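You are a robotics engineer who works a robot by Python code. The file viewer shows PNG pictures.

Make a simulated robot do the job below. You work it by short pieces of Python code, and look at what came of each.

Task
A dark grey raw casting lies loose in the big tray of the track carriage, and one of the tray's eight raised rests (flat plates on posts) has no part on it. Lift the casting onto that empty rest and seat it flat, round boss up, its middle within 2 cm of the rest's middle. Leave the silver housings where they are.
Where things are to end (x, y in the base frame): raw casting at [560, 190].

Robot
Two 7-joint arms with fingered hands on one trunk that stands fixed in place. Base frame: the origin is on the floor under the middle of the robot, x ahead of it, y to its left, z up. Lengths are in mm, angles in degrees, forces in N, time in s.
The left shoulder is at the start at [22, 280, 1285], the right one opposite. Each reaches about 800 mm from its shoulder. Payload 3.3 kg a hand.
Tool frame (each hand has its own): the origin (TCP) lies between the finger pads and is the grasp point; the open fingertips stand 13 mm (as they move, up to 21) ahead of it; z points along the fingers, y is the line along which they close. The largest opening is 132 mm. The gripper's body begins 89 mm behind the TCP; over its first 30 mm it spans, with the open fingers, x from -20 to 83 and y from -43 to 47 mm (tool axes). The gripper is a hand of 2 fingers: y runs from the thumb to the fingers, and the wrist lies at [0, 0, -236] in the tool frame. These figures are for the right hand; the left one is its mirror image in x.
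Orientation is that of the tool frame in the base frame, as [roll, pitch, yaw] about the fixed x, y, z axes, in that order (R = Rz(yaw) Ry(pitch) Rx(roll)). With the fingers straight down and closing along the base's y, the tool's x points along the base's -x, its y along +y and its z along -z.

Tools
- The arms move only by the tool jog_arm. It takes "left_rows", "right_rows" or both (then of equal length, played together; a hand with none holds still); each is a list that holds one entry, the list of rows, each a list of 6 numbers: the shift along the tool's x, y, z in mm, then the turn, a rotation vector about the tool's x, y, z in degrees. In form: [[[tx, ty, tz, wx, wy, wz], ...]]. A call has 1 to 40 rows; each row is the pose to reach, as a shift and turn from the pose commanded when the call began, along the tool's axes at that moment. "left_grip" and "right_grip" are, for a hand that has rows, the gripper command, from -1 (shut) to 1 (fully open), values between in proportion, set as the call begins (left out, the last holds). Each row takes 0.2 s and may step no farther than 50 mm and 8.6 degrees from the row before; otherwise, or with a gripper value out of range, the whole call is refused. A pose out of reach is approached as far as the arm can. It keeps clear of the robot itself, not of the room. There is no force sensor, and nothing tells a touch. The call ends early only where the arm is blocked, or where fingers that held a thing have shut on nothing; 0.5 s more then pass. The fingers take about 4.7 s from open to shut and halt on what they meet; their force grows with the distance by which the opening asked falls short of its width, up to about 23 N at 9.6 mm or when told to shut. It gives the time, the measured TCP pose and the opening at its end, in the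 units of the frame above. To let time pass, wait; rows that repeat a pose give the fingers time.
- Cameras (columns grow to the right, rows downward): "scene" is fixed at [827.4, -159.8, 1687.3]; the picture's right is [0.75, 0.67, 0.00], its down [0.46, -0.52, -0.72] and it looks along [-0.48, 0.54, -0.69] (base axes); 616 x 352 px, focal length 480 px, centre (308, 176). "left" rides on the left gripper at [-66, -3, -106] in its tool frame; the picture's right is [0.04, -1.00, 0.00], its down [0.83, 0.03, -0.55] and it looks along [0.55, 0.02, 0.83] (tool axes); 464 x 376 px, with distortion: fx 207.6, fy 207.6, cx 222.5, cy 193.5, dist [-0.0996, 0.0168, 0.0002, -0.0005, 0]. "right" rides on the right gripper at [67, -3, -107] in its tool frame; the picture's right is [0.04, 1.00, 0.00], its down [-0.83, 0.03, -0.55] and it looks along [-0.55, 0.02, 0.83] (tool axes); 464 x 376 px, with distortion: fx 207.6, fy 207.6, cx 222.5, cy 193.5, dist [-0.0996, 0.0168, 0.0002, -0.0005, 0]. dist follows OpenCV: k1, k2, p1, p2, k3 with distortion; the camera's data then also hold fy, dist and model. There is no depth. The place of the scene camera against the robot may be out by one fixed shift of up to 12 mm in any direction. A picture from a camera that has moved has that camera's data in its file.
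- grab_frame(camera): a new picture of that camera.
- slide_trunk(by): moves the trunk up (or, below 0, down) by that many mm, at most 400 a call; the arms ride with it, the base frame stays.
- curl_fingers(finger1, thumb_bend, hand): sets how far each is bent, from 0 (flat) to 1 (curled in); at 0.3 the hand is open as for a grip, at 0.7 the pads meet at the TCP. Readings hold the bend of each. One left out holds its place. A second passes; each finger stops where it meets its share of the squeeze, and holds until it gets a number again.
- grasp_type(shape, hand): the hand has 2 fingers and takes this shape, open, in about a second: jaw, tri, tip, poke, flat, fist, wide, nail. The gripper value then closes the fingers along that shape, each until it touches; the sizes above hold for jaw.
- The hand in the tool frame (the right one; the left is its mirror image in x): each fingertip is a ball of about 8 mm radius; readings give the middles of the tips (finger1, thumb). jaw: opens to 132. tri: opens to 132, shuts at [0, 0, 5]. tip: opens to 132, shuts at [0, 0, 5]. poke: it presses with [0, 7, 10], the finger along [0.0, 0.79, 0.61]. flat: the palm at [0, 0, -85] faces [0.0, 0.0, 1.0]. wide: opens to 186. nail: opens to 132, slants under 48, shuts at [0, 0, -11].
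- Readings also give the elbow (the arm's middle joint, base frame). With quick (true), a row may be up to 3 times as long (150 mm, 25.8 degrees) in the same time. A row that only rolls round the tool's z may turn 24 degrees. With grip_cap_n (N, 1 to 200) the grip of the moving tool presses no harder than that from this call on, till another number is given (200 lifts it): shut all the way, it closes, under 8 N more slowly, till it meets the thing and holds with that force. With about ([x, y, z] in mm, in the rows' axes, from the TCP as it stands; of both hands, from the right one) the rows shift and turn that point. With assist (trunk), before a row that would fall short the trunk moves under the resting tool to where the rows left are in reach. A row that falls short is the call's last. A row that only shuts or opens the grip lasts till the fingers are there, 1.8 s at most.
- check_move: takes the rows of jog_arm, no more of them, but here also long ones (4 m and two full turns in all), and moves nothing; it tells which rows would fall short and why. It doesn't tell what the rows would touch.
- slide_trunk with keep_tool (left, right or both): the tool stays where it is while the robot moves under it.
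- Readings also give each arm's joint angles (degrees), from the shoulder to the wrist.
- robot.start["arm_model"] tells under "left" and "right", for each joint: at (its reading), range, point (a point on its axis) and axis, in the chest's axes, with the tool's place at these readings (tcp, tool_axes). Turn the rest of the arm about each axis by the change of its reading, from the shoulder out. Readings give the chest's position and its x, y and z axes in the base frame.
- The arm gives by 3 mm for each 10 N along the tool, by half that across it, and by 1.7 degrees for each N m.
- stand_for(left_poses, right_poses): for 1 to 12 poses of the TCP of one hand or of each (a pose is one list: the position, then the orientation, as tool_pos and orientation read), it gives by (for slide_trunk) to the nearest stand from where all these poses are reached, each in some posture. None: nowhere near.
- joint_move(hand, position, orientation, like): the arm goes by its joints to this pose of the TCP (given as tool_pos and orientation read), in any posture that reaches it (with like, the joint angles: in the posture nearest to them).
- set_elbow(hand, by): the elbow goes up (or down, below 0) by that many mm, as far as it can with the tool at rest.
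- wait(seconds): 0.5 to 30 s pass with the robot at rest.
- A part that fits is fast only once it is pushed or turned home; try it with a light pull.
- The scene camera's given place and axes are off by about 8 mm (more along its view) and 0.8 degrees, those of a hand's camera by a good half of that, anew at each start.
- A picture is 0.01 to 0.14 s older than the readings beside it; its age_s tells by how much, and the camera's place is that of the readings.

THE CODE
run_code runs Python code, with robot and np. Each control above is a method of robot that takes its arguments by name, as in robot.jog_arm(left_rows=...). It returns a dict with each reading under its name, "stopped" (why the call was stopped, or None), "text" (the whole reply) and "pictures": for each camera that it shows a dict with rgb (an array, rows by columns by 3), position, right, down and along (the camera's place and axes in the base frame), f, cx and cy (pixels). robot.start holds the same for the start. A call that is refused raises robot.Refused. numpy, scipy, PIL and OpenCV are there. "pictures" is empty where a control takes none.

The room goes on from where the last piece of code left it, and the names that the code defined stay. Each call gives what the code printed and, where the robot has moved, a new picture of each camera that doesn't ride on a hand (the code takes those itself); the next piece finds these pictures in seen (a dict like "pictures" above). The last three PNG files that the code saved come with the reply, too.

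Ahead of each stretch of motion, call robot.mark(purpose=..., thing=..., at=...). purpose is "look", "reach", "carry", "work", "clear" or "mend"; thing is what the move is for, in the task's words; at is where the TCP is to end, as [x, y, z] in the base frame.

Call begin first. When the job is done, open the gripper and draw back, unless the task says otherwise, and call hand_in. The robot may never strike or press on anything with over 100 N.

Request:
begin()

```text
The code runs in /workdir/runs/start0.
clock: 0.0
left_tool_pos: [234.9, 254.3, 1189.1]
left_orientation: [-179.8, 0.0, 180.0]
left_width: 131.7
left_shape: jaw
left_bend: [0.3, 0.3]
left_fingertips: [[0.6, 74.1, 5.4], [-0.2, -74.1, 4.8]]
left_joint angles: [-13.3, 143.4, 53.8, 137.6, -56.3, 50.1, -83.1]
left_elbow: [97.3, 436.0, 1520.3]
right_tool_pos: [280.1, 49.8, 1239.4]
right_orientation: [-180.0, 0.0, -180.0]
right_width: 131.9
right_shape: jaw
right_bend: [0.3, 0.3]
right_fingertips: [[-0.9, 73.7, 5.1], [0.1, -74.0, 4.8]]
right_joint angles: [163.6, -19.4, -129.0, 82.9, -4.8, 71.6, 139.0]
right_elbow: [115.5, -166.0, 1536.6]
trunk travel left (down, up): [-566.0, 195.0]
chest position: [5.2, 1.7, 1284.1]
chest axes: [[0.9999, 0.0, -0.0106], [0.0, 1.0, -0.0017], [0.0106, 0.0017, 0.9999]]
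at 0 s; pictures: scene
```

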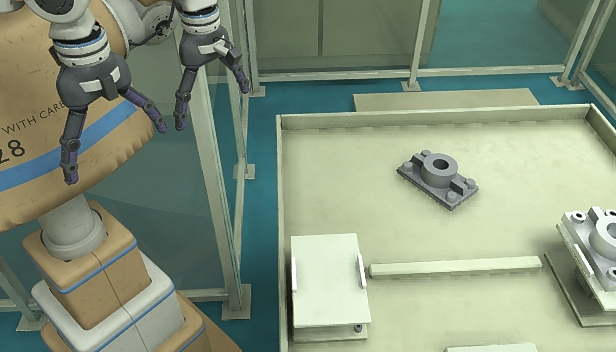

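```python
from PIL import Image
import cv2
print(robot.start.keys())
P={}
for c in ['scene','left','right']:
    r=robot.grab_frame(camera=c)
    p=r['pictures'][c]; P[c]=p
    print(c,{k:v for k,v in p.items() if k!='rgb'})
    im=Image.fromarray(p['rgb']); im.resize((im.width*2,im.height*2),Image.LANCZOS).save(c+'.png')
print(robot.start['arm_model'])
```

```text
dict_keys(['stopped', 'text', 'clock', 'left_tool_pos', 'left_orientation', 'left_width', 'left_shape', 'left_bend', 'left_fingertips', 'left_joint angles', 'left_elbow', 'right_tool_pos', 'right_orientation', 'right_width', 'right_shape', 'right_bend', 'right_fingertips', 'right_joint angles', 'right_elbow', 'trunk travel left (down, up)', 'chest position', 'chest axes', 'pictures', 'arm_model'])
scene {'position': array([ 827.4, -159.8, 1687.3]), 'right': array([0.7451, 0.667 , 0.    ]), 'down': array([ 0.4612, -0.5152, -0.7225]), 'along': array([-0.4819,  0.5383, -0.6914]), 'f': 480.3, 'cx': 308.0, 'cy': 176.0, 'age_s': 0.041}
left {'position': array([ 300.6,  253.9, 1296. ]), 'right': array([-0.04  , -0.9992,  0.0026]), 'down': array([-0.8321,  0.0348,  0.5535]), 'along': array([-0.5531,  0.02  , -0.8329]), 'f': 207.6, 'cx': 222.5, 'cy': 193.5, 'fy': 207.6, 'dist': array([-0.0996,  0.0168,  0.0002, -0.0005,  0.    ]), 'model': 'radial', 'age_s': 0.039}
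right {'position': array([ 212.4,   46.9, 1346.9]), 'right': array([-4.170e-02,  9.992e-01, -9.000e-04]), 'down': array([0.8325, 0.0353, 0.5529]), 'along': array([ 0.5525,  0.0223, -0.8332]), 'f': 207.6, 'cx': 222.5, 'cy': 193.5, 'fy': 207.6, 'dist': array([-0.0996,  0.0168,  0.0002, -0.0005,  0.    ]), 'model': 'radial', 'age_s': 0.02}
{'left': {'at': [-13.3, 143.44, 53.8, 137.58, -56.25, 50.07, -83.06], 'range': [[-66.0, 170.0], [-23.0, 147.0], [-147.0, 147.0], [2.0, 144.0], [-84.0, 84.0], [-115.0, 115.0], [-172.0, 172.0]], 'point': [[17.2, 212.0, 1.3], [17.2, 278.1, 1.4], [33.2, 330.0, 69.8], [89.9, 432.8, 238.8], [172.4, 257.0, 190.6], [226.7, 250.6, 145.8], [227.3, 250.6, 90.8]], 'axis': [[0.0, -1.0, -0.0017], [0.9737, 0.0004, -0.228], [-0.1831, -0.5943, -0.7831], [0.7054, 0.4754, -0.5257], [-0.629, 0.0781, -0.7735], [0.1203, 0.9927, 0.0024], [-0.0106, -0.0011, 0.9999]], 'slides': [False, False, False, False, False, False, False], 'tcp': [229.2, 250.8, -90.6], 'tool_axes': [[-0.9999, -0.0005, -0.0106], [-0.0005, 1.0, 0.0011], [0.0106, 0.0011, -0.9999]]}, 'right': {'at': [163.63, -19.38, -128.98, 82.86, -4.83, 71.58, 138.99], 'range': [[-66.0, 170.0], [-23.0, 147.0], [-147.0, 147.0], [2.0, 144.0], [-84.0, 84.0], [-115.0, 115.0], [-172.0, 172.0]], 'point': [[17.2, -216.3, 0.6], [17.2, -282.4, 0.5], [40.2, -253.5, 79.6], [109.1, -165.4, 252.4], [225.6, -6.3, 218.6], [269.9, 44.4, 196.9], [270.6, 44.5, 141.9]], 'axis': [[0.0, -1.0, -0.0017], [0.9601, 0.0005, -0.2797], [0.2639, 0.3304, 0.9062], [-0.8047, 0.5934, 0.018], [0.1957, 0.2366, 0.9517], [-0.7546, 0.6561, -0.0079], [0.0122, 0.0019, -0.9999]], 'slides': [False, False, False, False, False, False, False], 'tcp': [272.8, 44.8, -39.4], 'tool_axes': [[-0.9999, -0.0001, -0.0122], [-0.0001, 1.0, 0.0019], [0.0122, 0.0019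, -0.9999]]}}
at 0 s; pictures: scene.png, left.png, right.png
```

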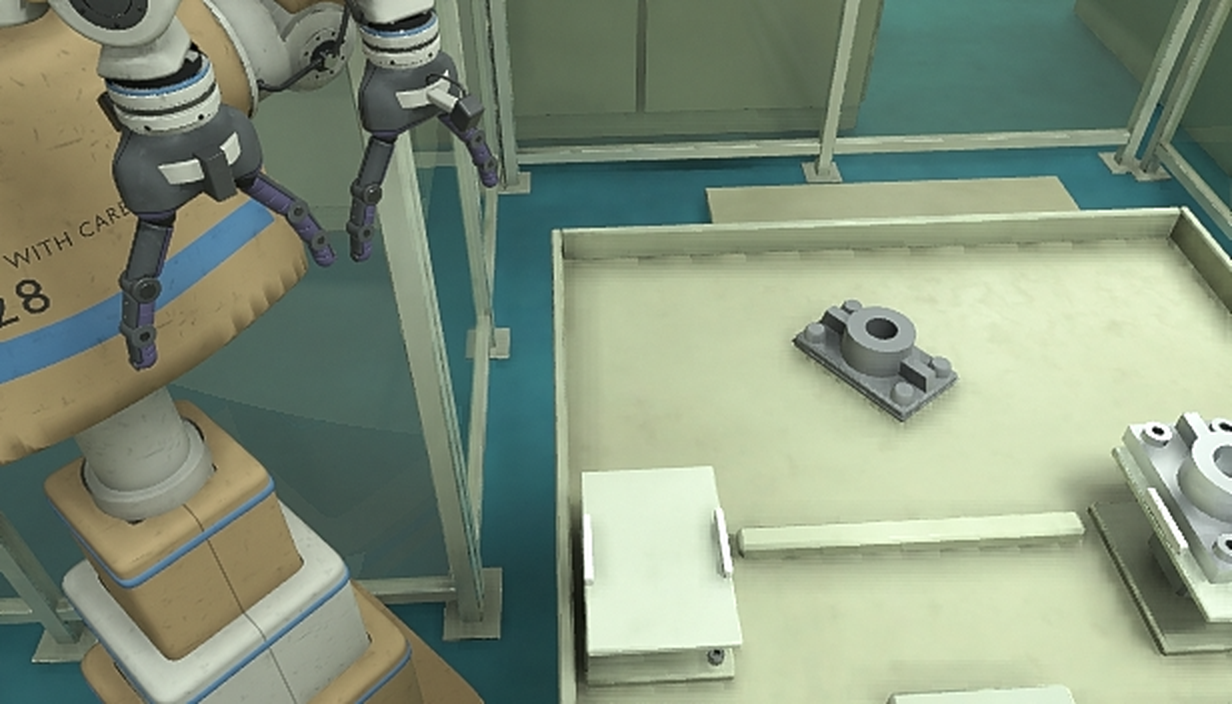

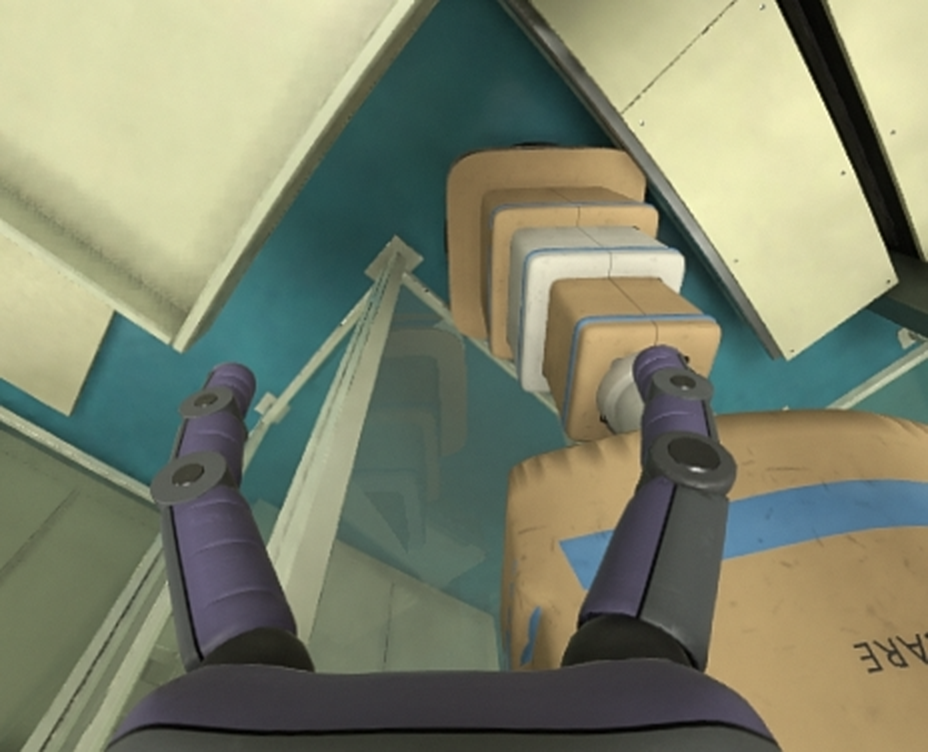

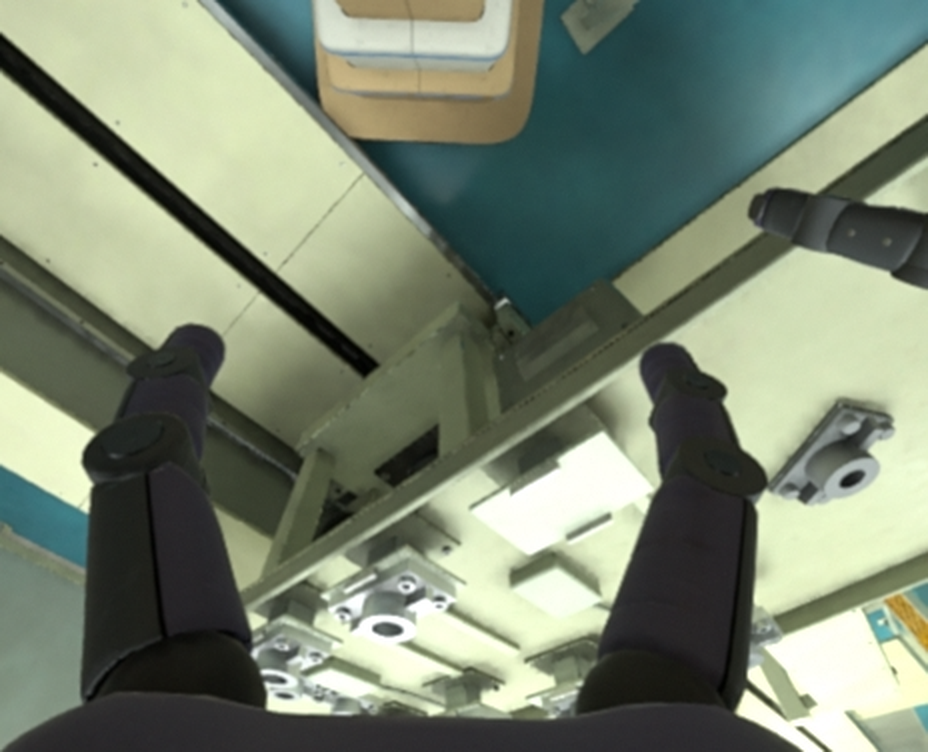

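```python
from PIL import ImageDraw
def crop(p,box,s,name,grid=10,gamma=1.0):
    a=p['rgb']
    if gamma!=1: a=(255*(a/255.)**gamma).astype(np.uint8)
    im=Image.fromarray(a).crop(box); im=im.resize((im.width*s,im.height*s),Image.BICUBIC)
    d=ImageDraw.Draw(im)
    for x in range((box[0]//grid+1)*grid,box[2],grid):
        X=(x-box[0]+.5)*s; d.line([(X,0),(X,8)],fill=(255,0,0)); d.text((X+2,8),str(x),fill=(255,0,0))
    for y in range((box[1]//grid+1)*grid,box[3],grid):
        Y=(y-box[1]+.5)*s; d.line([(0,Y),(8,Y)],fill=(255,0,0)); d.text((10,Y-5),str(y),fill=(255,0,0))
    im.save(name)
crop(P['scene'],(385,135,495,225),10,'a.png')
crop(P['scene'],(275,220,395,350),8,'b.png')
crop(P['right'],(220,180,464,300),5,'c.png')
```

```text
at 0 s; pictures: a.png, b.png, c.png
```

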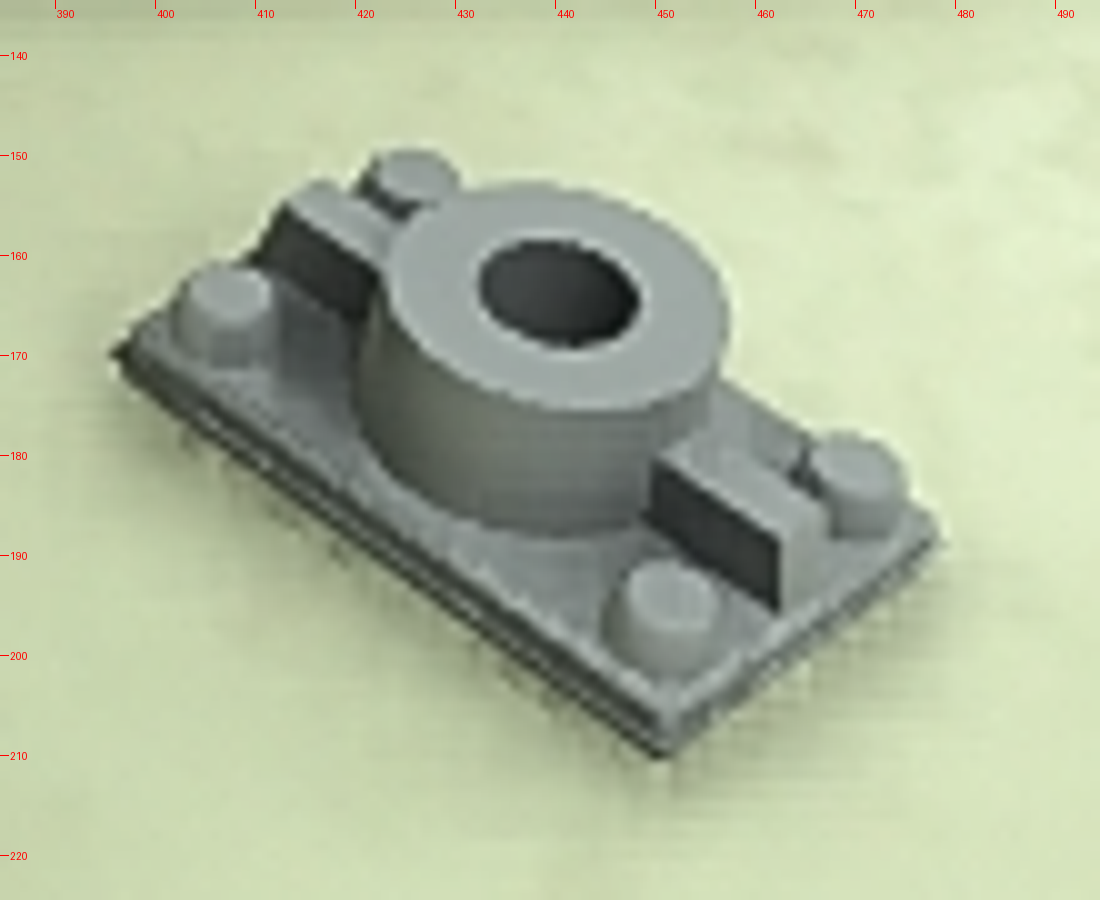

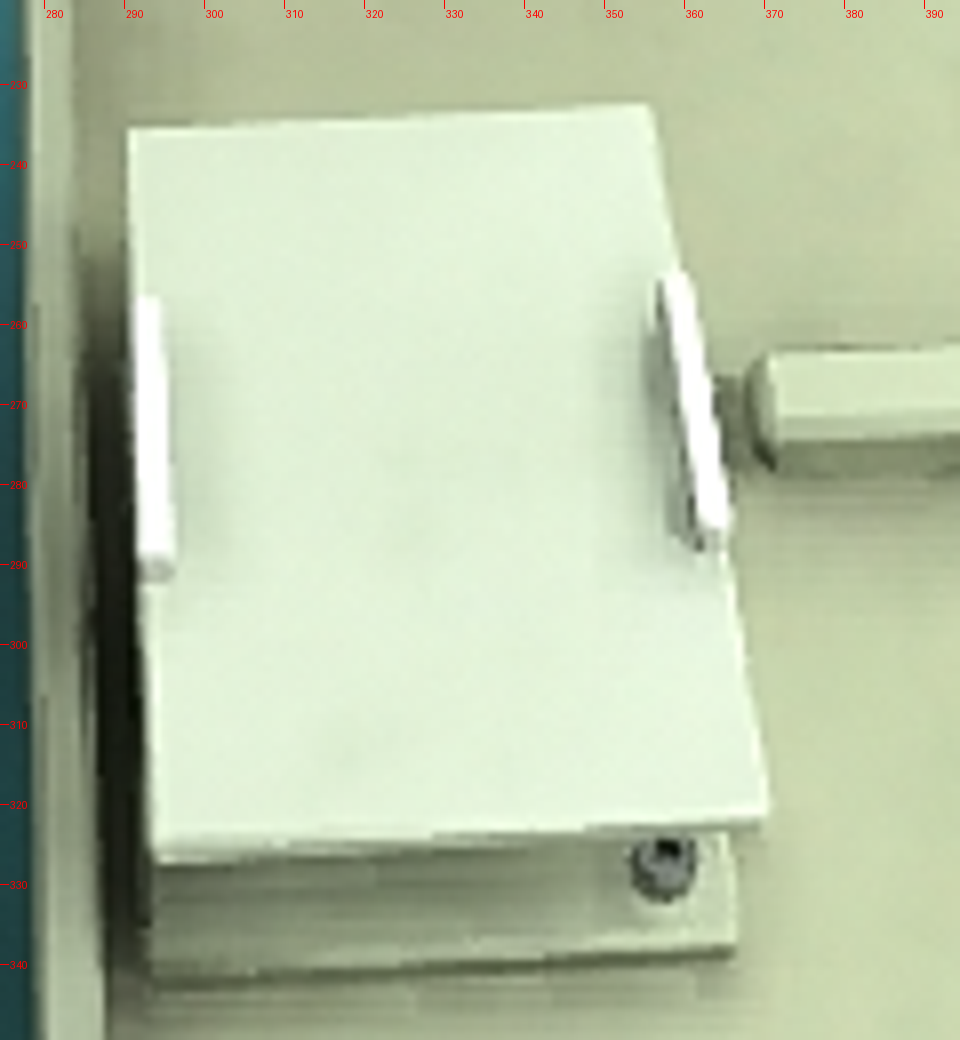

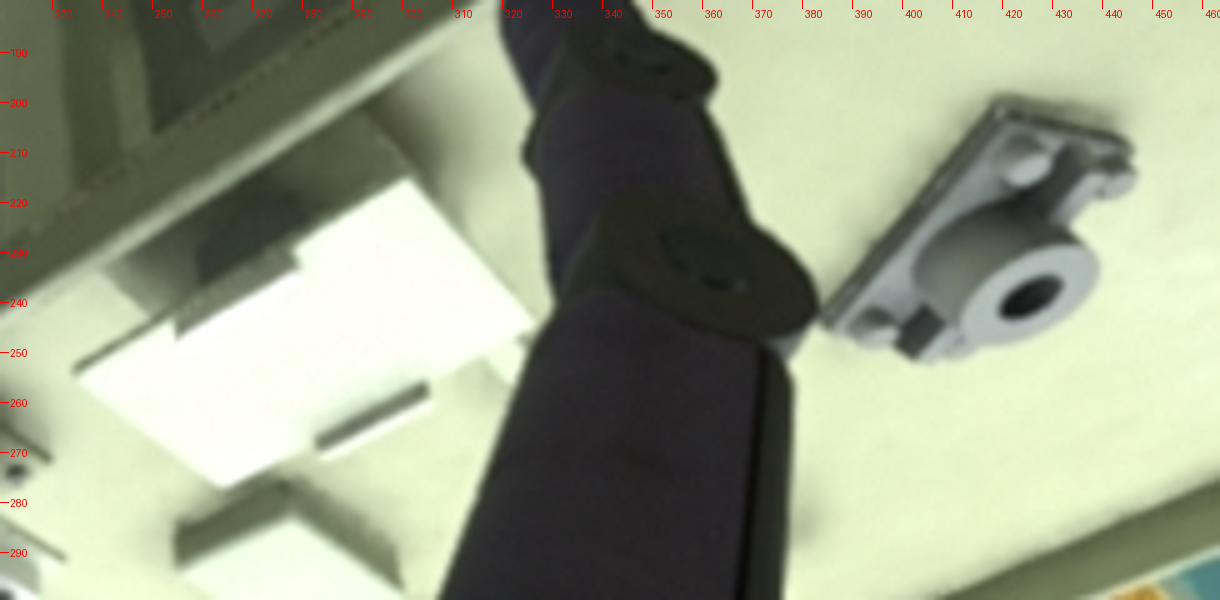

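```python
np.set_printoptions(precision=1,suppress=True)
def ray(p,u,v):
    if 'dist' in p:
        K=np.array([[p['f'],0,p['cx']],[0,p['fy'],p['cy']],[0,0,1]])
        x,y=cv2.undistortPointsIter(np.array([[[u,v]]],float),K,np.array(p['dist']),None,None,(3,100,1e-9))[0,0]
    else: x,y=(u-p['cx'])/p['f'],(v-p['cy'])/p['f']
    d=p['right']*x+p['down']*y+p['along']
    return np.array(p['position'],float),d/np.linalg.norm(d)
def tri(*obs):
    A=np.zeros((3,3));b=np.zeros(3);rs=[ray(*o) for o in obs]
    for o,d in rs:
        M=np.eye(3)-np.outer(d,d);A+=M;b+=M@o
    X=np.linalg.solve(A,b)
    return X,[round(float(np.linalg.norm(np.cross(X-o,d))),1) for o,d in rs]
def onz(p,u,v,z):
    o,d=ray(p,u,v);return o+d*(z-o[2])/d[2]
def proj(p,X):
    X=np.atleast_2d(X)-p['position']
    x=X@p['right']/(X@p['along']);y=X@p['down']/(X@p['along'])
    if 'dist' in p:
        k1,k2,p1,p2,k3=p['dist'];r2=x*x+y*y;s=1+k1*r2+k2*r2*r2
        x,y=x*s+2*p1*x*y+p2*(r2+2*x*x),y*s+p1*(r2+2*y*y)+2*p2*x*y
    return np.c_[p['cx']+p['f']*x,p['cy']+p['f']*y]
S,Rr=P['scene'],P['right']
pairs={'boss':((440.4,163.8),(425.6,238.9)),
'rest A':((290.5,235.5),(301,215)),'rest B':((355.6,232.2),(326.5,245)),'rest C':((370.5,320.5),(264,277.5)),'rest D':((293.7,325.5),(234.5,255)),
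'cast c1':((396,170),(419,200.5)),'cast c2':((451,208.5),(383.5,244.5)),'stud':((407.5,163.8),(424.5,213))}
for k,(a,b) in pairs.items(): print(k,*tri((S,*a),(Rr,*b)))
for h in ['left','right']:
    from scipy.spatial.transform import Rotation as Rot
    Rm=Rot.from_euler('xyz',robot.start[h+'_orientation'],degrees=True).as_matrix()
    tips=np.array(robot.start[h+'_fingertips'])@Rm.T+robot.start[h+'_tool_pos']
    print(h,tips,proj(S,tips),proj(Rr,tips))
```

```text
boss [ 542.5  567.  1021.2] [0.6, 0.6]
rest A [ 456.1  208.5 1045. ] [1.7, 1.7]
rest B [ 535.8  286.9 1047.1] [1.9, 1.9]
rest C [ 654.1  168.8 1047. ] [2.3, 2.3]
rest D [ 574.5   89.7 1044.8] [1.5, 1.5]
cast c1 [460.6 536.6 973.2] [1.1, 1.1]
cast c2 [608.5 511.5 977.5] [1.3, 1.3]
stud [480.4 545.1 997. ] [1.7, 1.7]
left [[ 234.3  328.4 1183.4]
 [ 235.1  180.2 1184.6]] [[245.7  89.8]
 [181.7 125.9]] [[544.  122.3]
 [389.8 109.9]]
right [[ 281.   123.5 1234.3]
 [ 280.   -24.2 1234.6]] [[164.3 129.4]
 [ 73.4 179.5]] [[333.9 189.8]
 [107.7 180.6]]
at 0 s; pictures: none, as the robot has not moved
```

```python
for k,uv,z in [('c1',(396,170),975),('c2',(451,208.5),975),('c3',(478.5,188),975),('s1',(407.5,163.8),995),('s2',(451.7,194.2),995),('s3',(470.2,181.4),995),('s4',(426,152.2),995),
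 ('bossL',(423,162),1021),('bossR',(457.5,166),1021),('bossN',(442,175.5),1021),('bossF',(438,153),1021),('rib1',(415,153.8),1005),('rib2',(465,186.7),1005),('boreL',(432.3,163),1021),('boreR',(448.5,164.5),1021)]:
    print(k,onz(S,*uv,z))
print(proj(S,[[542.5+35*.38,567-35*.92,z] for z in (1021,1000,990,985,980)]))
def Rtool(head,lean):
    # head: direction in which the fingers lean (tool -x is along it), lean from straight down
    R0=np.diag([-1.,1,-1])
    return Rot.from_euler('z',head,degrees=True).as_matrix()@Rot.from_euler('y',-lean,degrees=True).as_matrix()@R0
def eul(R): return Rot.from_matrix(R).as_euler('xyz',degrees=True).tolist()
for head in (-10,10,25):
  for lean in (0,10,15,20,25,30):
    ps=[[546,568,1008]+eul(Rtool(head,lean)),[546,568,1130]+eul(Rtool(head,lean)),[560,190,1130]+eul(Rtool(head-35,lean)),[560,190,1085]+eul(Rtool(head-35,lean))]
    r=robot.stand_for(left_poses=ps)
    print(head,lean,r['text'])
```

```text
c1 [460.9 536.4 975. ]
c2 [607.2 515.7 975. ]
c3 [620.7 605.5 975. ]
s1 [478.4 549.5 995. ]
s2 [594.8 532.1 995. ]
s3 [604.6 590.1 995. ]
s4 [487.7 608.6 995. ]
bossL [ 512.4  548.9 1021. ]
bossR [ 571.7  585.6 1021. ]
bossN [ 562.6  539.6 1021. ]
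bossF [ 520.7  594.5 1021. ]
rib1 [ 477.7  577.1 1005. ]
rib2 [ 607.5  558.5 1005. ]
boreL [ 528.3  559.1 1021. ]
boreR [ 555.6  577.3 1021. ]
[[437.8 175.1]
 [435.9 182.6]
 [435.  186.1]
 [434.5 187.8]
 [434.1 189.5]]
-10 0 by: None
-10 10 by: None
-10 15 by: None
-10 20 by: None
-10 25 by: 0.0
-10 30 by: 0.0
10 0 by: None
10 10 by: None
10 15 by: None
10 20 by: 0.0
10 25 by: 0.0
10 30 by: 0.0
25 0 by: None
25 10 by: None
25 15 by: None
25 20 by: 0.0
25 25 by: 0.0
25 30 by: 0.0
at 0 s; pictures: scene
```

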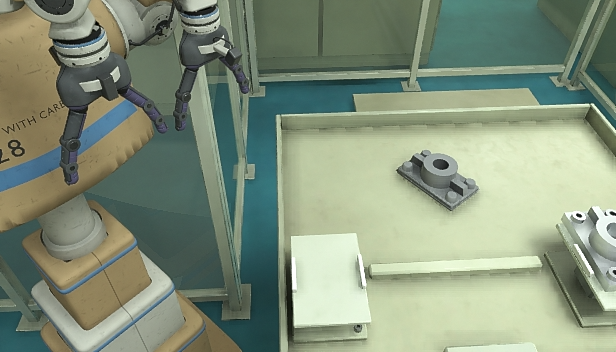

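```python
L=P['left']
print('post base',onz(L,197.5,131,0),onz(S,236,308,0),tri((L,197.5,131),(S,236,308)))
print('tray corner',tri((L,89,175),(S,276.5,115.5)))
def pose(r,h='left'): return np.array(r[h+'_tool_pos'],float),Rot.from_euler('xyz',r[h+'_orientation'],degrees=True).as_matrix()
cmd=pose(robot.start)
def rows_of(poses,c):
    return [np.r_[c[1].T@(p-c[0]),Rot.from_matrix(c[1].T@R).as_rotvec(degrees=True)].tolist() for p,R in poses]
def ease(n):
    t=np.arange(1,n+1)/n; return t*t*(3-2*t)
def line(a,b,n):
    rv=Rot.from_matrix(a[1].T@b[1]).as_rotvec()
    return [(a[0]+(b[0]-a[0])*s,a[1]@Rot.from_rotvec(rv*s).as_matrix()) for s in ease(n)]
for head,lean in [(20,22),(20,25),(10,25),(15,27)]:
    Rg=Rtool(head,lean); g=np.array([546,568,1008.]); pre=g-90*Rg[:,2]; Rp=Rtool(head-36.7,lean)
    ps=line(cmd,(pre,Rg),16)+[(g,Rg),(g+[0,0,120],Rg)]+line((g+[0,0,120],Rg),(np.array([560,190,1128.]),Rp),10)+[(np.array([560,190,1084.]),Rp)]
    print(head,lean,robot.check_move(left_rows=[rows_of(ps,cmd)])['text'])
crop(S,(130,0,290,130),7,'a.png')
```

```text
post base [-81.2 423.3   0. ] [-57.7 402.8   0. ] (array([-111.1,  436.7, -101.8]), [0.0, 0.0])
tray corner (array([148. , 486.5, 994.8]), [0.8, 0.8])
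20 22 left hand would fall short: row 25, 26, 27, 28, 29 (row 25: joint 1, 2 at its end (1 is at the shoulder); short by 50.0 mm and 5.0 degrees; another posture of the arm reaches the last pose; with assist the robot looks for a place from which the rows are in reach)
left fingertips at the last pose, as now bent (base frame): [[582.0, 260.0, 1080.0], [539.0, 117.0, 1080.0]]
20 25 left hand would fall short: row 25, 26, 27, 28, 29 (row 25: joint 1, 2 at its end (1 is at the shoulder); short by 18.0 mm and 2.0 degrees; another posture of the arm reaches the last pose; with assist the robot looks for a place from which the rows are in reach)
left fingertips at the last pose, as now bent (base frame): [[582.0, 260.0, 1080.0], [540.0, 117.0, 1080.0]]
10 25 left hand would fall short: row 26, 27, 28, 29 (row 26: joint 1, 2 at its end (1 is at the shoulder); short by 42.0 mm and 4.0 degrees; another posture of the arm reaches the last pose; with assist the robot looks for a place from which the rows are in reach)
left fingertips at the last pose, as now bent (base frame): [[594.0, 255.0, 1080.0], [527.0, 122.0, 1080.0]]
15 27 left hand would fall short: row 26, 27, 28, 29 (row 26: joint 1, 2 at its end (1 is at the shoulder); short by 32.0 mm and 3.0 degrees; another posture of the arm reaches the last pose; with assist the robot looks for a place from which the rows are in reach)
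left fingertips at the last pose, as now bent (base frame): [[589.0, 258.0, 1080.0], [534.0, 119.0, 1080.0]]
at 0 s; pictures: scene, a.png
```

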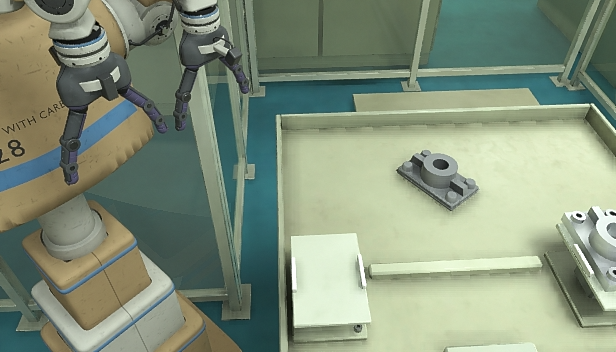

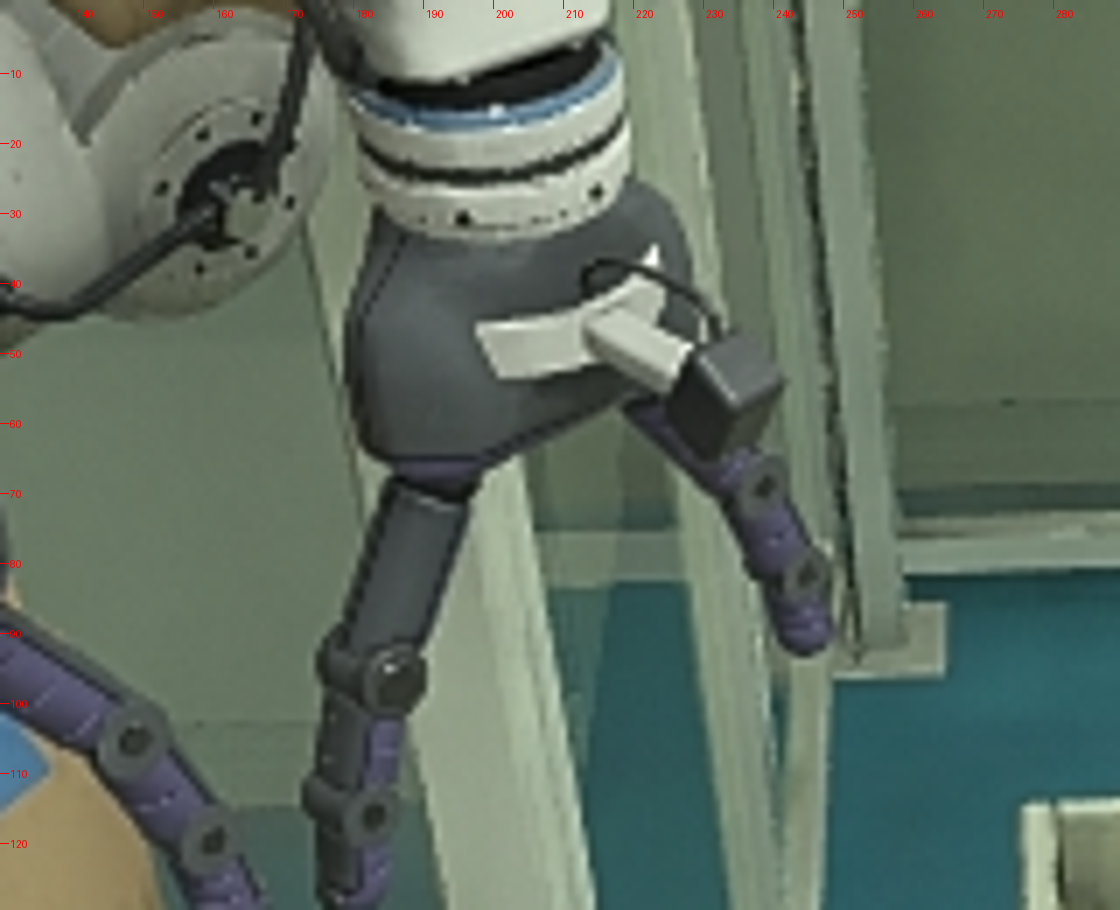

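```python
from scipy.optimize import least_squares
M=robot.start['arm_model']['left']; CP=np.array(robot.start['chest position']); CA=np.array(robot.start['chest axes']).T
rng=np.array(M['range'])
def fk(q,dz=0):
    pts=np.array(M['point']+[M['tcp']],float); ax=np.array(M['axis'],float); R=np.array(M['tool_axes']).T
    for i in range(7):
        Q=Rot.from_rotvec(ax[i]/np.linalg.norm(ax[i])*np.radians(q[i]-M['at'][i])).as_matrix()
        pts[i+1:]=(pts[i+1:]-pts[i])@Q.T+pts[i]; ax[i+1:]=ax[i+1:]@Q.T; R=Q@R
    pts=pts@CA.T+CP+[0,0,dz]
    return pts[-1],CA@R,pts
q0=np.array(robot.start['left_joint angles']); print(fk(q0))
def ik(p,R,qi,dz=0,w=0.01):
    f=lambda q:np.r_[fk(q,dz)[0]-p,5*Rot.from_matrix(fk(q,dz)[1].T@R).as_rotvec(degrees=True),w*(q-qi)]
    s=least_squares(f,np.clip(qi,rng[:,0]+1,rng[:,1]-1),bounds=(rng[:,0],rng[:,1]),max_nfev=40)
    return s.x,np.linalg.norm(s.fun[:6])
Rg=Rtool(20,25);Rp=Rtool(-16.7,25)
rs=np.random.default_rng(0)
for nm,p,R in [('pre',g-90*Rg[:,2],Rg),('g',g,Rg),('p',np.array([560,190,1084.]),Rp)]:
    out=[]
    for i in range(12):
        q,e=ik(p,R,q0 if i==0 else rs.uniform(rng[:,0],rng[:,1]))
        if e<1: out.append(np.r_[q,fk(q)[2][3]])
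    print(nm);print(np.array(sorted(out,key=lambda a:a[1])))
```

```text
(array([ 233.2,  252.6, 1190.6]), array([[-1., -0., -0.],
       [-0.,  1., -0.],
       [ 0., -0., -1.]]), array([[  22.4,  213.7, 1284.9],
       [  22.4,  279.8, 1284.8],
       [  39.1,  331.9, 1352.9],
       [  97.6,  435.1, 1521.1],
       [ 179.6,  259.2, 1472.4],
       [ 233.4,  252.7, 1427. ],
       [ 233.4,  252.7, 1372. ],
       [ 233.2,  252.6, 1190.6]]))
pre
[[  98.9    5.1   81.    62.1   84.   -14.8  -45.8  306.2  333.5 1331.2]
 [ 132.9   18.1  147.    80.3   20.    24.   -89.7  239.3  385.1 1450.6]
 [  97.5   58.1  -78.3   62.1  -84.   -14.8 -159.   197.8  512.4 1312.1]
 [  97.5   58.1  -78.4   62.1  -84.   -14.8 -159.   197.7  512.4 1312.1]
 [ 106.4   58.5  -95.8   65.1  -78.1   -6.8 -154.6  192.7  513.2 1330.5]
 [ -51.5  127.3   39.5   73.1  -57.6   11.2 -140.   186.1  500.6 1385. ]
 [ -43.1  136.1   14.2   77.8  -38.3   19.9 -126.9  190.2  476.6 1421.6]
 [ -41.1  147.    -6.7   80.7  -15.3   24.6 -112.   204.2  441.2 1447.6]]
g
[[  54.1   19.5   17.2   58.8   41.   -89.8   42.7  257.2  384.7 1145.3]
 [  57.2   34.7   15.9   46.2  -66.3  -78.   141.6  233.9  451.8 1178.7]
 [  66.1   43.4  -14.8   39.   -74.5  -54.7  161.7  230.7  474.7 1220.2]
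 [  73.    47.1  -38.2   38.8  -74.7  -38.1  172.   230.3  481.3 1242.7]
 [ -63.5  139.2   17.3   62.3  -27.    21.3 -124.7  237.1  463.9 1359.6]
 [ -61.4  147.    -3.1   64.7   -6.9   24.3 -107.9  250.2  439.8 1374.7]]
p
[[  52.1  -14.7   12.5   84.8  -30.3 -113.6   98.5  261.6  212.1 1130.7]
 [  50.8  -11.9    5.5   86.2  -16.  -112.7   89.9  260.2  222.4 1124.4]
 [  50.6  -10.9    3.1   86.4  -10.9 -112.5   86.9  260.1  226.3 1122.9]
 [  50.4   -8.9   -1.7   86.7   -0.8 -112.3   80.9  260.5  234.1 1121.2]]
at 0 s; pictures: none, as the robot has not moved
```

```python
def best(p,R,qi,dz):
    def f(q):
        a,b,_=fk(q,dz)
        m=np.minimum(q-rng[:,0],rng[:,1]-q)
        return np.r_[a-p,5*Rot.from_matrix(b.T@R).as_rotvec(degrees=True),0.002*np.maximum(0,20-m)**2]
    s=least_squares(f,qi,max_nfev=40);q=s.x
    return q,round(np.linalg.norm(s.fun[:6]),1),round(np.minimum(q-rng[:,0],rng[:,1]-q).min(),1)
qa=np.array([-61.4,140,10,64.7,-20,24.3,-115]);qb=np.array([90,50,-80,55,-70,-10,-150.])
for dz in (0,-80,-150):
  for nm,p,R in [('g',g,Rg),('gl',g+[0,0,115],Rg),('pl',np.array([560,190,1124.]),Rp),('p',np.array([560,190,1084.]),Rp)]:
    print(dz,nm,*best(p,R,qa,dz),'|',*best(p,R,qb,dz))
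for head,lean in [(25,25),(30,25),(20,30),(28,30),(20,35)]:
    Rg_=Rtool(head,lean); pre=g-90*Rg_[:,2]; Rp_=Rtool(head-36.7,lean)
    ps=line(cmd,(pre,Rg_),16)+[(g,Rg_),(g+[0,0,120],Rg_)]+line((g+[0,0,120],Rg_),(np.array([560,190,1128.]),Rp_),10)+[(np.array([560,190,1084.]),Rp_)]
    print(head,lean,robot.check_move(left_rows=[rows_of(ps,cmd)])['text'].split('\n')[0])
```

```text
0 g [ -62.8  140.3   13.8   62.9  -23.9   22.  -122.1] 0.0 3.2 | [ 102.1   49.9 -118.7   52.9  -55.4    6.9 -152. ] 0.0 20.0
0 gl [ -54.9  138.1   34.3   53.8  -55.1   25.6 -143.8] 0.0 8.9 | [ 119.3   43.9 -129.1   47.4  -66.    17.9 -154.1] 0.0 17.9
0 pl [ -65.1  159.    72.6   75.6  -67.5    8.5 -139.3] 0.1 -12.0 | [ 117.1   20.4 -112.    76.7  -64.    10.9 -137.2] 0.0 20.0
0 p [ -67.6  158.6   67.6   78.9  -60.9    6.  -136.5] 0.1 -11.6 | [ 110.3   22.  -108.2   77.9  -64.     4.  -138.4] 0.0 20.0
-80 g [ -55.8  137.6   27.7   59.1  -45.6   24.5 -136.6] 0.0 9.4 | [ 115.3   46.8 -126.8   51.4  -62.4   14.  -152. ] 0.0 20.0
-80 gl [ -50.1  147.3   24.4   40.7  -59.1   42.1 -147.8] 0.0 -0.3 | [ 122.7   30.3 -145.    25.   -71.5   40.2 -162.4] 0.1 2.0
-80 pl [ -57.4  163.6   74.7   64.4  -76.1   17.2 -146. ] 0.2 -16.6 | [ 129.    15.1 -119.7   69.4  -64.    25.9 -138.1] 0.0 20.0
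-80 p [ -61.9  160.7   75.6   70.7  -72.9   11.8 -142.5] 0.1 -13.7 | [ 123.4   18.1 -115.7   73.9  -64.    18.1 -137.1] 0.0 20.0
-150 g [ -54.4  140.7   38.    45.9  -62.9   28.3 -150.6] 0.0 6.3 | [ 121.9   39.7 -131.6   40.1  -69.8   23.1 -158. ] 0.0 14.0
-150 gl [ -44.7  155.6   -2.3   37.2  -34.3   64.6 -127.7] 0.0 -8.6 | [ 128.6   23.5 -176.9   24.5  -49.8   68.3 -142.3] 0.9 -29.9
-150 pl [ -44.8  172.7   54.2   54.1  -68.5   40.4 -146.1] 0.4 -25.7 | [ 136.3    7.1 -128.5   55.6  -65.4   42.1 -143.7] 0.0 18.5
-150 p [ -53.1  166.8   70.4   58.8  -76.5   23.8 -148.3] 0.2 -19.8 | [ 132.7   12.1 -123.3   64.8  -64.    32.5 -139.6] 0.0 20.0
25 25 left hand would fall short: row 25, 26, 27, 28, 29 (row 25: joint 1, 2 at its end (1 is at the shoulder); short by 27.0 mm and 2.0 degrees; another posture of the arm reaches the last pose; with assist the robot looks for a place from which the rows are in reach)
30 25 left hand would fall short: row 25, 26, 27, 28, 29 (row 25: joint 1, 2 at its end (1 is at the shoulder); short by 44.0 mm and 5.0 degrees; another posture of the arm reaches the last pose; with assist the robot looks for a place from which the rows are in reach)
20 30 left hand would fall short: row 26, 27, 28, 29 (row 26: joint 1, 2 at its end (1 is at the shoulder); short by 21.0 mm and 2.0 degrees; another posture of the arm reaches the last pose; with assist the robot looks for a place from which the rows are in reach)
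28 30 left hand would fall short: row 26, 27, 28, 29 (row 26: joint 1, 2 at its end (1 is at the shoulder); short by 43.0 mm and 4.0 degrees; another posture of the arm reaches the last pose; with assist the robot looks for a place from which the rows are in reach)
20 35 left hand would fall short: row 27, 28, 29 (row 27: joint 1, 2 at its end (1 is at the shoulder); short by 20.0 mm and 2.0 degrees; another posture of the arm reaches the last pose; with assist the robot looks for a place from which the rows are in reach)
at 0 s; pictures: scene
```

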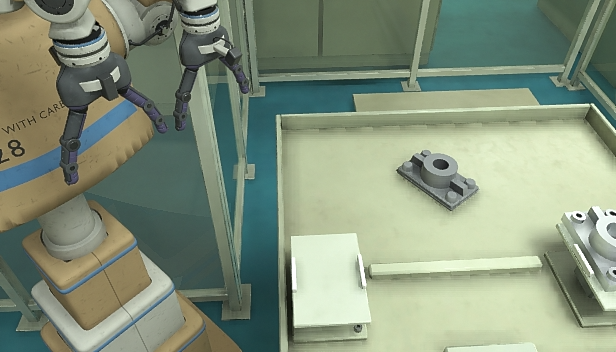

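```python
print([onz(S,*uv,0) for uv in [(236,308),(243,171),(254,91),(411,86)]])
Rg=Rtool(20,26);Rp=Rtool(-16.7,26)
pre=g-85*Rg[:,2]
qpre,e,m=best(pre,Rg,np.array([110,47,-122,55,-55,10,-145.]),0);print(pre,qpre,e,m)
for s in np.linspace(0,1,11):
    p,R,pts=fk(q0+(qpre-q0)*s);print(round(s,1),p,np.round(R[:,2],2)*100,'elbow',pts[3],'wrist',pts[5])
```

```text
[array([-57.7, 402.8,   0. ]), array([-622.2,  958.8,    0. ]), array([-1110.7,  1500.4,     0. ]), array([-412.4, 2200.8,    0. ])]
[ 511.   555.3 1084.4] [ 121.6   56.9 -126.2   72.4  -64.     4.1 -144.7] 0.0 20.0
0.0 [ 233.2  252.6 1190.6] [  -0.   -0. -100.] elbow [  97.6  435.1 1521.1] wrist [ 233.4  252.7 1427. ]
0.1 [ 286.   297.3 1224.4] [ 19. -15. -97.] elbow [  46.5  474.9 1501.4] wrist [ 240.6  332.6 1453.7]
0.2 [ 321.7  356.5 1245.9] [ 37. -25. -89.] elbow [   7.9  510.  1464.8] wrist [ 234.   416.5 1457. ]
0.3 [ 345.5  414.6 1243.2] [ 50. -32. -80.] elbow [ -12.5  538.2 1417.4] wrist [ 226.4  490.6 1432.7]
0.4 [ 366.6  456.6 1214.8] [ 58. -37. -73.] elbow [ -12.2  558.3 1367.5] wrist [ 230.   543.5 1387. ]
0.5 [ 391.4  474.3 1169.5] [ 60. -40. -69.] elbow [   7.9  569.4 1323.9] wrist [ 250.5  569.8 1333.5]
0.6 [ 419.6  470.9 1119.9] [ 57. -42. -70.] elbow [  43.   571.5 1294.1] wrist [ 284.9  571.1 1286.4]
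0.7 [ 447.2  460.1 1076.8] [ 51. -40. -76.] elbow [  86.   565.3 1283.1] wrist [ 325.6  555.6 1255.6]
0.8 [ 471.9  461.3 1048.7] [ 46. -31. -83.] elbow [ 128.7  552.2 1292.4] wrist [ 364.2  535.1 1245.8]
0.9 [ 493.9  491.  1046.3] [ 42. -13. -90.] elbow [ 163.3  533.7 1320.3] wrist [ 395.   520.8 1258.9]
1.0 [ 511.   555.3 1084.4] [ 41.  15. -90.] elbow [ 183.6  511.2 1362.6] wrist [ 413.6  519.8 1296.9]
at 0 s; pictures: none, as the robot has not moved
```

```python
AX=np.array(M['axis'],float);AX/=np.linalg.norm(AX,axis=1)[:,None];PT=np.array(M['point']+[M['tcp']],float);R00=np.array(M['tool_axes']).T
def fk(q,dz=0):
    R=np.eye(3);pts=[PT[0]]
    for i in range(7):
        R=R@cv2.Rodrigues(AX[i]*np.radians(q[i]-M['at'][i]))[0]
        pts.append(pts[-1]+R@(PT[i+1]-PT[i]))
    pts=np.array(pts)@CA.T+CP+[0,0,dz]
    return pts[-1],CA@R@R00,pts
qa=np.array([-55,138,40,70,-20,0,-130.])
res=[]
for dz in (0,-60,-120,-180):
 for lean in (35,42,50,58):
  for head in (-20,-8,5):
    Rg_=Rtool(head,lean);Rp_=Rtool(head-36.7,lean)
    o=[best(p,R,qa,dz) for p,R in [(g,Rg_),(g+[0,0,70],Rg_),(np.array([560,190,1114.]),Rp_),(np.array([560,190,1084.]),Rp_)]]
    print(dz,lean,head,[(float(x[2]),float(x[1])) for x in o],o[-1][0])
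```

```text
0 35 -20 [(-2.2, 0.0), (11.5, 0.0), (-4.1, 0.0), (-4.3, 0.0)] [ -61.5  151.3   43.2   79.5  -21.9   28.7 -168.4]
0 35 -8 [(5.0, 0.0), (17.0, 0.0), (-0.6, 0.0), (-1.2, 0.0)] [ -63.   148.2   52.3   86.4  -32.3   15.4 -160.6]
0 35 5 [(8.4, 0.0), (18.5, 0.0), (-1.0, 0.0), (-1.7, 0.0)] [ -63.5  148.7   56.9   91.7  -39.3    3.8 -147. ]
0 42 -20 [(-2.6, 0.1), (13.5, 0.0), (0.3, 0.0), (-0.5, 0.0)] [ -61.1  147.5   38.3   84.1   -9.9   24.9 -166.6]
0 42 -8 [(6.0, 0.0), (20.0, 0.0), (3.7, 0.0), (2.5, 0.0)] [ -61.4  144.5   45.7   92.5  -19.8   10.2 -159.3]
0 42 5 [(10.0, 0.0), (20.0, 0.0), (3.1, 0.0), (1.9, 0.0)] [ -61.8  145.1   50.7   98.8  -28.3   -3.7 -146.3]
0 50 -20 [(-6.4, 0.1), (13.3, 0.0), (3.5, 0.0), (2.1, 0.0)] [ -61.6  144.9   31.4   87.     5.1   21.  -165.1]
0 50 -8 [(4.4, 0.0), (20.0, 0.0), (6.8, 0.0), (4.9, 0.0)] [ -60.5  142.1   37.1   97.    -4.6    4.6 -159.7]
0 50 5 [(9.2, 0.0), (20.9, 0.0), (6.3, 0.0), (4.5, 0.0)] [ -60.8  142.5   42.8  104.6  -14.4  -12.  -148.5]
0 58 -20 [(-14.9, 0.3), (9.6, 0.0), (4.8, 0.0), (2.3, 0.0)] [ -63.7  144.    24.6   87.6   20.8   17.5 -164.1]
0 58 -8 [(-0.9, 0.0), (19.0, 0.0), (7.7, 0.0), (4.9, 0.0)] [ -61.1  141.6   28.3   99.3   12.    -0.3 -161.5]
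0 58 5 [(5.1, 0.0), (20.0, 0.0), (7.8, 0.0), (4.8, 0.0)] [ -61.2  141.5   34.3  108.1    1.9  -19.4 -153.7]
-60 35 -20 [(9.8, 0.0), (14.4, 0.0), (-5.2, 0.0), (-4.4, 0.0)] [ -55.7  151.4   46.8   77.5  -29.1   34.6 -168.7]
-60 35 -8 [(15.7, 0.0), (16.2, 0.0), (-1.3, 0.0), (-0.6, 0.0)] [ -59.1  147.6   60.2   83.6  -43.    20.3 -162.5]
-60 35 5 [(17.5, 0.0), (19.9, 0.0), (-1.3, 0.0), (-0.9, 0.0)] [ -60.4  147.9   66.1   88.9  -50.4    8.6 -149. ]
-60 42 -20 [(11.5, 0.0), (18.5, 0.0), (0.5, 0.0), (0.7, 0.0)] [ -55.4  146.3   43.6   83.3  -18.5   30.2 -166.5]
-60 42 -8 [(18.8, 0.0), (19.9, 0.0), (4.6, 0.0), (4.4, 0.0)] [ -57.5  142.6   54.7   91.2  -31.2   15.1 -159.9]
-60 42 5 [(20.0, 0.0), (22.0, 0.0), (4.1, 0.0), (3.8, 0.0)] [ -58.3  143.2   60.3   97.5  -39.7    1.7 -146.5]
-60 50 -20 [(10.9, 0.0), (20.0, 0.0), (5.1, 0.0), (4.5, 0.0)] [ -55.2  142.5   37.5   87.9   -4.5   25.8 -164.5]
-60 50 -8 [(20.0, 0.0), (21.6, 0.0), (9.2, 0.0), (8.2, 0.0)] [ -55.5  138.8   46.2   97.5  -16.5    9.4 -158.9]
-60 50 5 [(19.9, 0.0), (24.6, 0.0), (8.6, 0.0), (7.7, 0.0)] [ -56.3  139.3   52.5  104.9  -26.7   -6.7 -146.7]
-60 58 -20 [(6.4, 0.0), (19.2, 0.0), (7.7, 0.0), (6.4, 0.0)] [ -56.1  140.6   30.4   90.3   10.6   21.8 -163.3]
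-60 58 -8 [(18.1, 0.0), (18.3, 0.0), (11.5, 0.0), (9.8, 0.0)] [ -54.5  137.2   36.4  101.4   -0.4    4.  -159.9]
-60 58 5 [(20.0, 0.0), (25.7, 0.0), (11.5, 0.0), (9.9, 0.0)] [ -55.3  137.1   43.7  109.9  -11.9  -14.7 -150.2]
-120 35 -20 [(14.7, 0.0), (11.4, 0.0), (-8.7, 0.1), (-6.7, 0.0)] [ -50.   153.7   47.5   72.6  -33.5   42.6 -168.5]
-120 35 -8 [(16.6, 0.0), (12.6, 0.0), (-4.9, 0.0), (-2.7, 0.0)] [ -54.5  149.7   64.7   77.6  -51.4   26.8 -164.9]
-120 35 5 [(20.0, 0.0), (15.7, 0.0), (-4.1, 0.0), (-2.3, 0.0)] [ -58.   149.3   75.3   82.1  -61.8   13.3 -153.1]
-120 42 -20 [(18.8, 0.0), (16.2, 0.0), (-1.4, 0.0), (-0.2, 0.0)] [ -50.2  147.2   47.4   79.6  -25.6   36.9 -166.3]
-120 42 -8 [(20.0, 0.0), (17.6, 0.0), (2.8, 0.0), (4.1, 0.0)] [ -54.3  142.9   63.1   86.7  -42.1   20.8 -161.5]
-120 42 5 [(21.6, 0.0), (20.0, 0.0), (2.8, 0.0), (3.7, 0.0)] [ -56.2  143.3   70.6   92.8  -51.3    7.2 -148.4]
-120 50 -20 [(20.0, 0.0), (20.0, 0.0), (4.9, 0.0), (5.3, 0.0)] [ -50.1  141.7   43.5   85.7  -13.5   31.7 -163.8]
-120 50 -8 [(22.4, 0.0), (20.0, 0.0), (9.3, 0.0), (9.6, 0.0)] [ -52.5  137.4   56.2   94.9  -28.4   15.  -158.9]
-120 50 5 [(23.9, 0.0), (21.7, 0.0), (8.8, 0.0), (9.0, 0.0)] [ -53.9  138.    63.4  102.   -38.8   -0.5 -146.2]
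-120 58 -20 [(18.8, 0.0), (20.0, 0.0), (9.0, 0.0), (8.6, 0.0)] [ -50.3  138.4   37.2   89.8    0.6   27.  -162. ]
-120 58 -8 [(19.2, 0.0), (20.0, 0.0), (13.4, 0.0), (12.7, 0.0)] [ -50.3  134.3   46.5  100.6  -13.     9.3 -158.2]
-120 58 5 [(24.9, 0.0), (20.0, 0.0), (13.1, 0.0), (12.6, 0.0)] [ -51.9  134.4   54.9  108.8  -25.3   -8.7 -147.3]
-180 35 -20 [(11.9, 0.0), (7.5, 0.0), (-14.1, 0.1), (-11.2, 0.1)] [ -44.4  158.2   44.    64.9  -33.5   53.  -166.7]
-180 35 -8 [(13.3, 0.0), (7.2, 0.0), (-11.4, 0.1), (-7.8, 0.1)] [ -47.4  154.8   60.9   69.1  -53.7   37.1 -165.8]
-180 35 5 [(16.6, 0.0), (8.7, 0.0), (-10.2, 0.1), (-6.8, 0.1)] [ -53.1  153.8   78.4   71.5  -69.7   19.7 -158.4]
-180 42 -20 [(16.6, 0.0), (12.9, 0.0), (-5.7, 0.0), (-3.3, 0.0)] [ -45.2  150.3   48.5   72.7  -30.1   45.4 -165.9]
-180 42 -8 [(18.0, 0.0), (13.7, 0.0), (-1.9, 0.0), (0.8, 0.0)] [ -49.5  146.2   66.3   79.1  -49.4   28.3 -163.3]
-180 42 5 [(20.6, 0.0), (16.9, 0.0), (-1.4, 0.0), (1.1, 0.0)] [ -54.3  145.9   80.    84.1  -62.6   12.3 -152.9]
-180 50 -20 [(20.0, 0.0), (18.3, 0.0), (2.4, 0.0), (3.9, 0.0)] [ -45.9  143.1   48.4   80.4  -21.1   38.7 -163.4]
-180 50 -8 [(20.0, 0.0), (18.9, 0.0), (6.6, 0.0), (8.3, 0.0)] [ -49.9  138.7   64.9   89.   -39.1   21.2 -159.9]
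-180 50 5 [(22.5, 0.0), (20.0, 0.0), (6.5, 0.0), (8.0, 0.0)] [ -52.8  139.    74.8   95.8  -50.7    5.5 -148. ]
-180 58 -20 [(21.0, 0.0), (20.0, 0.0), (8.4, 0.0), (9.0, 0.0)] [ -46.2  138.    44.5   86.3   -8.9   33.1 -160.9]
-180 58 -8 [(20.0, 0.0), (20.0, 0.0), (12.7, 0.0), (13.4, 0.0)] [ -48.1  133.6   57.2   96.6  -25.    15.2 -157.5]
-180 58 5 [(20.0, 0.0), (20.0, 0.0), (12.4, 0.0), (13.1, 0.0)] [ -50.6  133.9   67.1  104.5  -37.8   -2.1 -146.3]
at 0 s; pictures: none, as the robot has not moved
```

```python
for head,lean in [(-3,42),(-3,45),(-3,48),(-8,48),(3,48),(0,52)]:
    Rg_=Rtool(head,lean); pre=g-55*Rg_[:,2]+[0,0,45]; Rp_=Rtool(head-36.7,lean); pl=np.array([560,190,1082.])
    ps=line(cmd,(pre,Rg_),16)+[(g-[0,0,4],Rg_),(g+[0,0,90],Rg_)]+line((g+[0,0,90],Rg_),(pl+[0,0,45],Rp_),10)+[(pl,Rp_),(pl+[6,-6,-5],Rp_),(pl-60*Rp_[:,2]+[0,0,60],Rp_)]
    print(head,lean,robot.check_move(left_rows=[rows_of(ps,cmd)])['text'].split('\n')[0])
```

```text
-3 42 every row is in reach
-3 45 every row is in reach
-3 48 every row is in reach
-8 48 every row is in reach
3 48 every row is in reach
0 52 every row is in reach
at 0 s; pictures: scene
```

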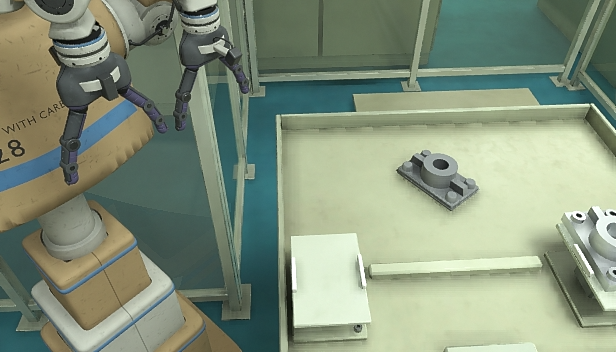

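```python
HEAD,LEAN=-4,45
Rg=Rtool(HEAD,LEAN); pre=g-50*Rg[:,2]+[0,0,35]
for ps in [line(cmd,(pre,Rg),16)]:
    q=q0.copy()
    for p,R in ps:
        q,e=ik(p,R,q,w=0.05);pts=fk(q)[2];print(p,q,round(e,1),'elbow',pts[3],'wrist',pts[5])
```

```text
[ 238.   257.9 1187.9] [-13.5 142.6  52.7 137.6 -57.   48.8 -84.8] 0.0 elbow [  98.1  438.6 1518.5] wrist [ 235.9  258.8 1424.2]
[ 246.8  267.9 1184.3] [-13.4 141.3  50.9 137.6 -58.5  46.4 -87.6] 0.0 elbow [  97.4  444.5 1514.6] wrist [ 238.8  269.  1420.6]
[ 260.4  283.5 1178.9] [-13.3 139.2  48.2 137.5 -60.5  42.6 -92. ] 0.0 elbow [  96.6  454.  1507.8] wrist [ 243.2  284.9 1414.7]
[ 278.   303.7 1171.8] [-13.4 136.3  44.7 136.9 -62.8  37.5 -97.5] 0.0 elbow [  95.7  466.7 1497.6] wrist [ 249.1  305.6 1406.4]
[ 298.9  327.6 1163.4] [ -13.6  132.5   40.7  135.5  -65.    31.4 -104.1] 0.0 elbow [  94.5  481.9 1483.7] wrist [ 256.1  330.1 1395.9]
[ 322.2  354.3 1154.1] [ -14.   128.1   36.5  133.2  -66.5   24.6 -111.6] 0.0 elbow [  92.5  498.6 1465.9] wrist [ 264.1  357.6 1383.2]
[ 347.1  382.9 1144.1] [ -14.4  123.1   32.4  129.6  -67.    17.8 -119.8] 0.0 elbow [  89.5  515.4 1444.8] wrist [ 272.9  387.  1368.5]
[ 372.8  412.4 1133.7] [ -14.9  118.    28.7  125.   -66.3   11.5 -128.7] 0.0 elbow [  85.8  530.5 1421.6] wrist [ 282.4  417.5 1352.1]
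[ 398.5  441.9 1123.4] [ -15.7  113.1   25.6  119.5  -63.9    6.3 -137.9] 0.0 elbow [  82.   542.8 1398.3] wrist [ 292.5  448.  1334.6]
[ 423.5  470.4 1113.4] [ -17.2  109.    23.4  113.3  -59.8    2.9 -146.9] 0.0 elbow [  79.2  551.4 1377.4] wrist [ 302.7  477.7 1316.5]
[ 446.8  497.1 1104. ] [ -19.7  106.2   21.9  107.   -54.1    1.4 -155. ] 0.0 elbow [  78.6  556.5 1361.4] wrist [ 312.9  505.5 1298.7]
[ 467.6  521.1 1095.7] [ -23.5  104.8   21.2  100.8  -47.2    1.8 -161.3] 0.0 elbow [  80.7  558.7 1351.2] wrist [ 322.4  530.5 1282. ]
[ 485.3  541.3 1088.6] [ -28.1  104.7   21.1   95.2  -40.2    3.6 -165.4] 0.0 elbow [  85.6  558.9 1345.7] wrist [ 331.   551.6 1267.4]
[ 498.9  556.9 1083.1] [ -32.7  105.2   21.5   90.6  -34.1    5.7 -167.6] 0.0 elbow [  91.7  558.  1342.8] wrist [ 337.8  567.9 1255.8]
[ 507.6  566.9 1079.6] [ -36.2  105.8   21.9   87.4  -29.9    7.4 -168.4] 0.0 elbow [  96.9  557.1 1341. ] wrist [ 342.3  578.4 1248.2]
[ 510.7  570.5 1078.4] [ -37.5  106.1   22.1   86.2  -28.4    8.  -168.6] 0.0 elbow [  99.   556.6 1340.3] wrist [ 343.9  582.1 1245.5]
at 0 s; pictures: none, as the robot has not moved
```

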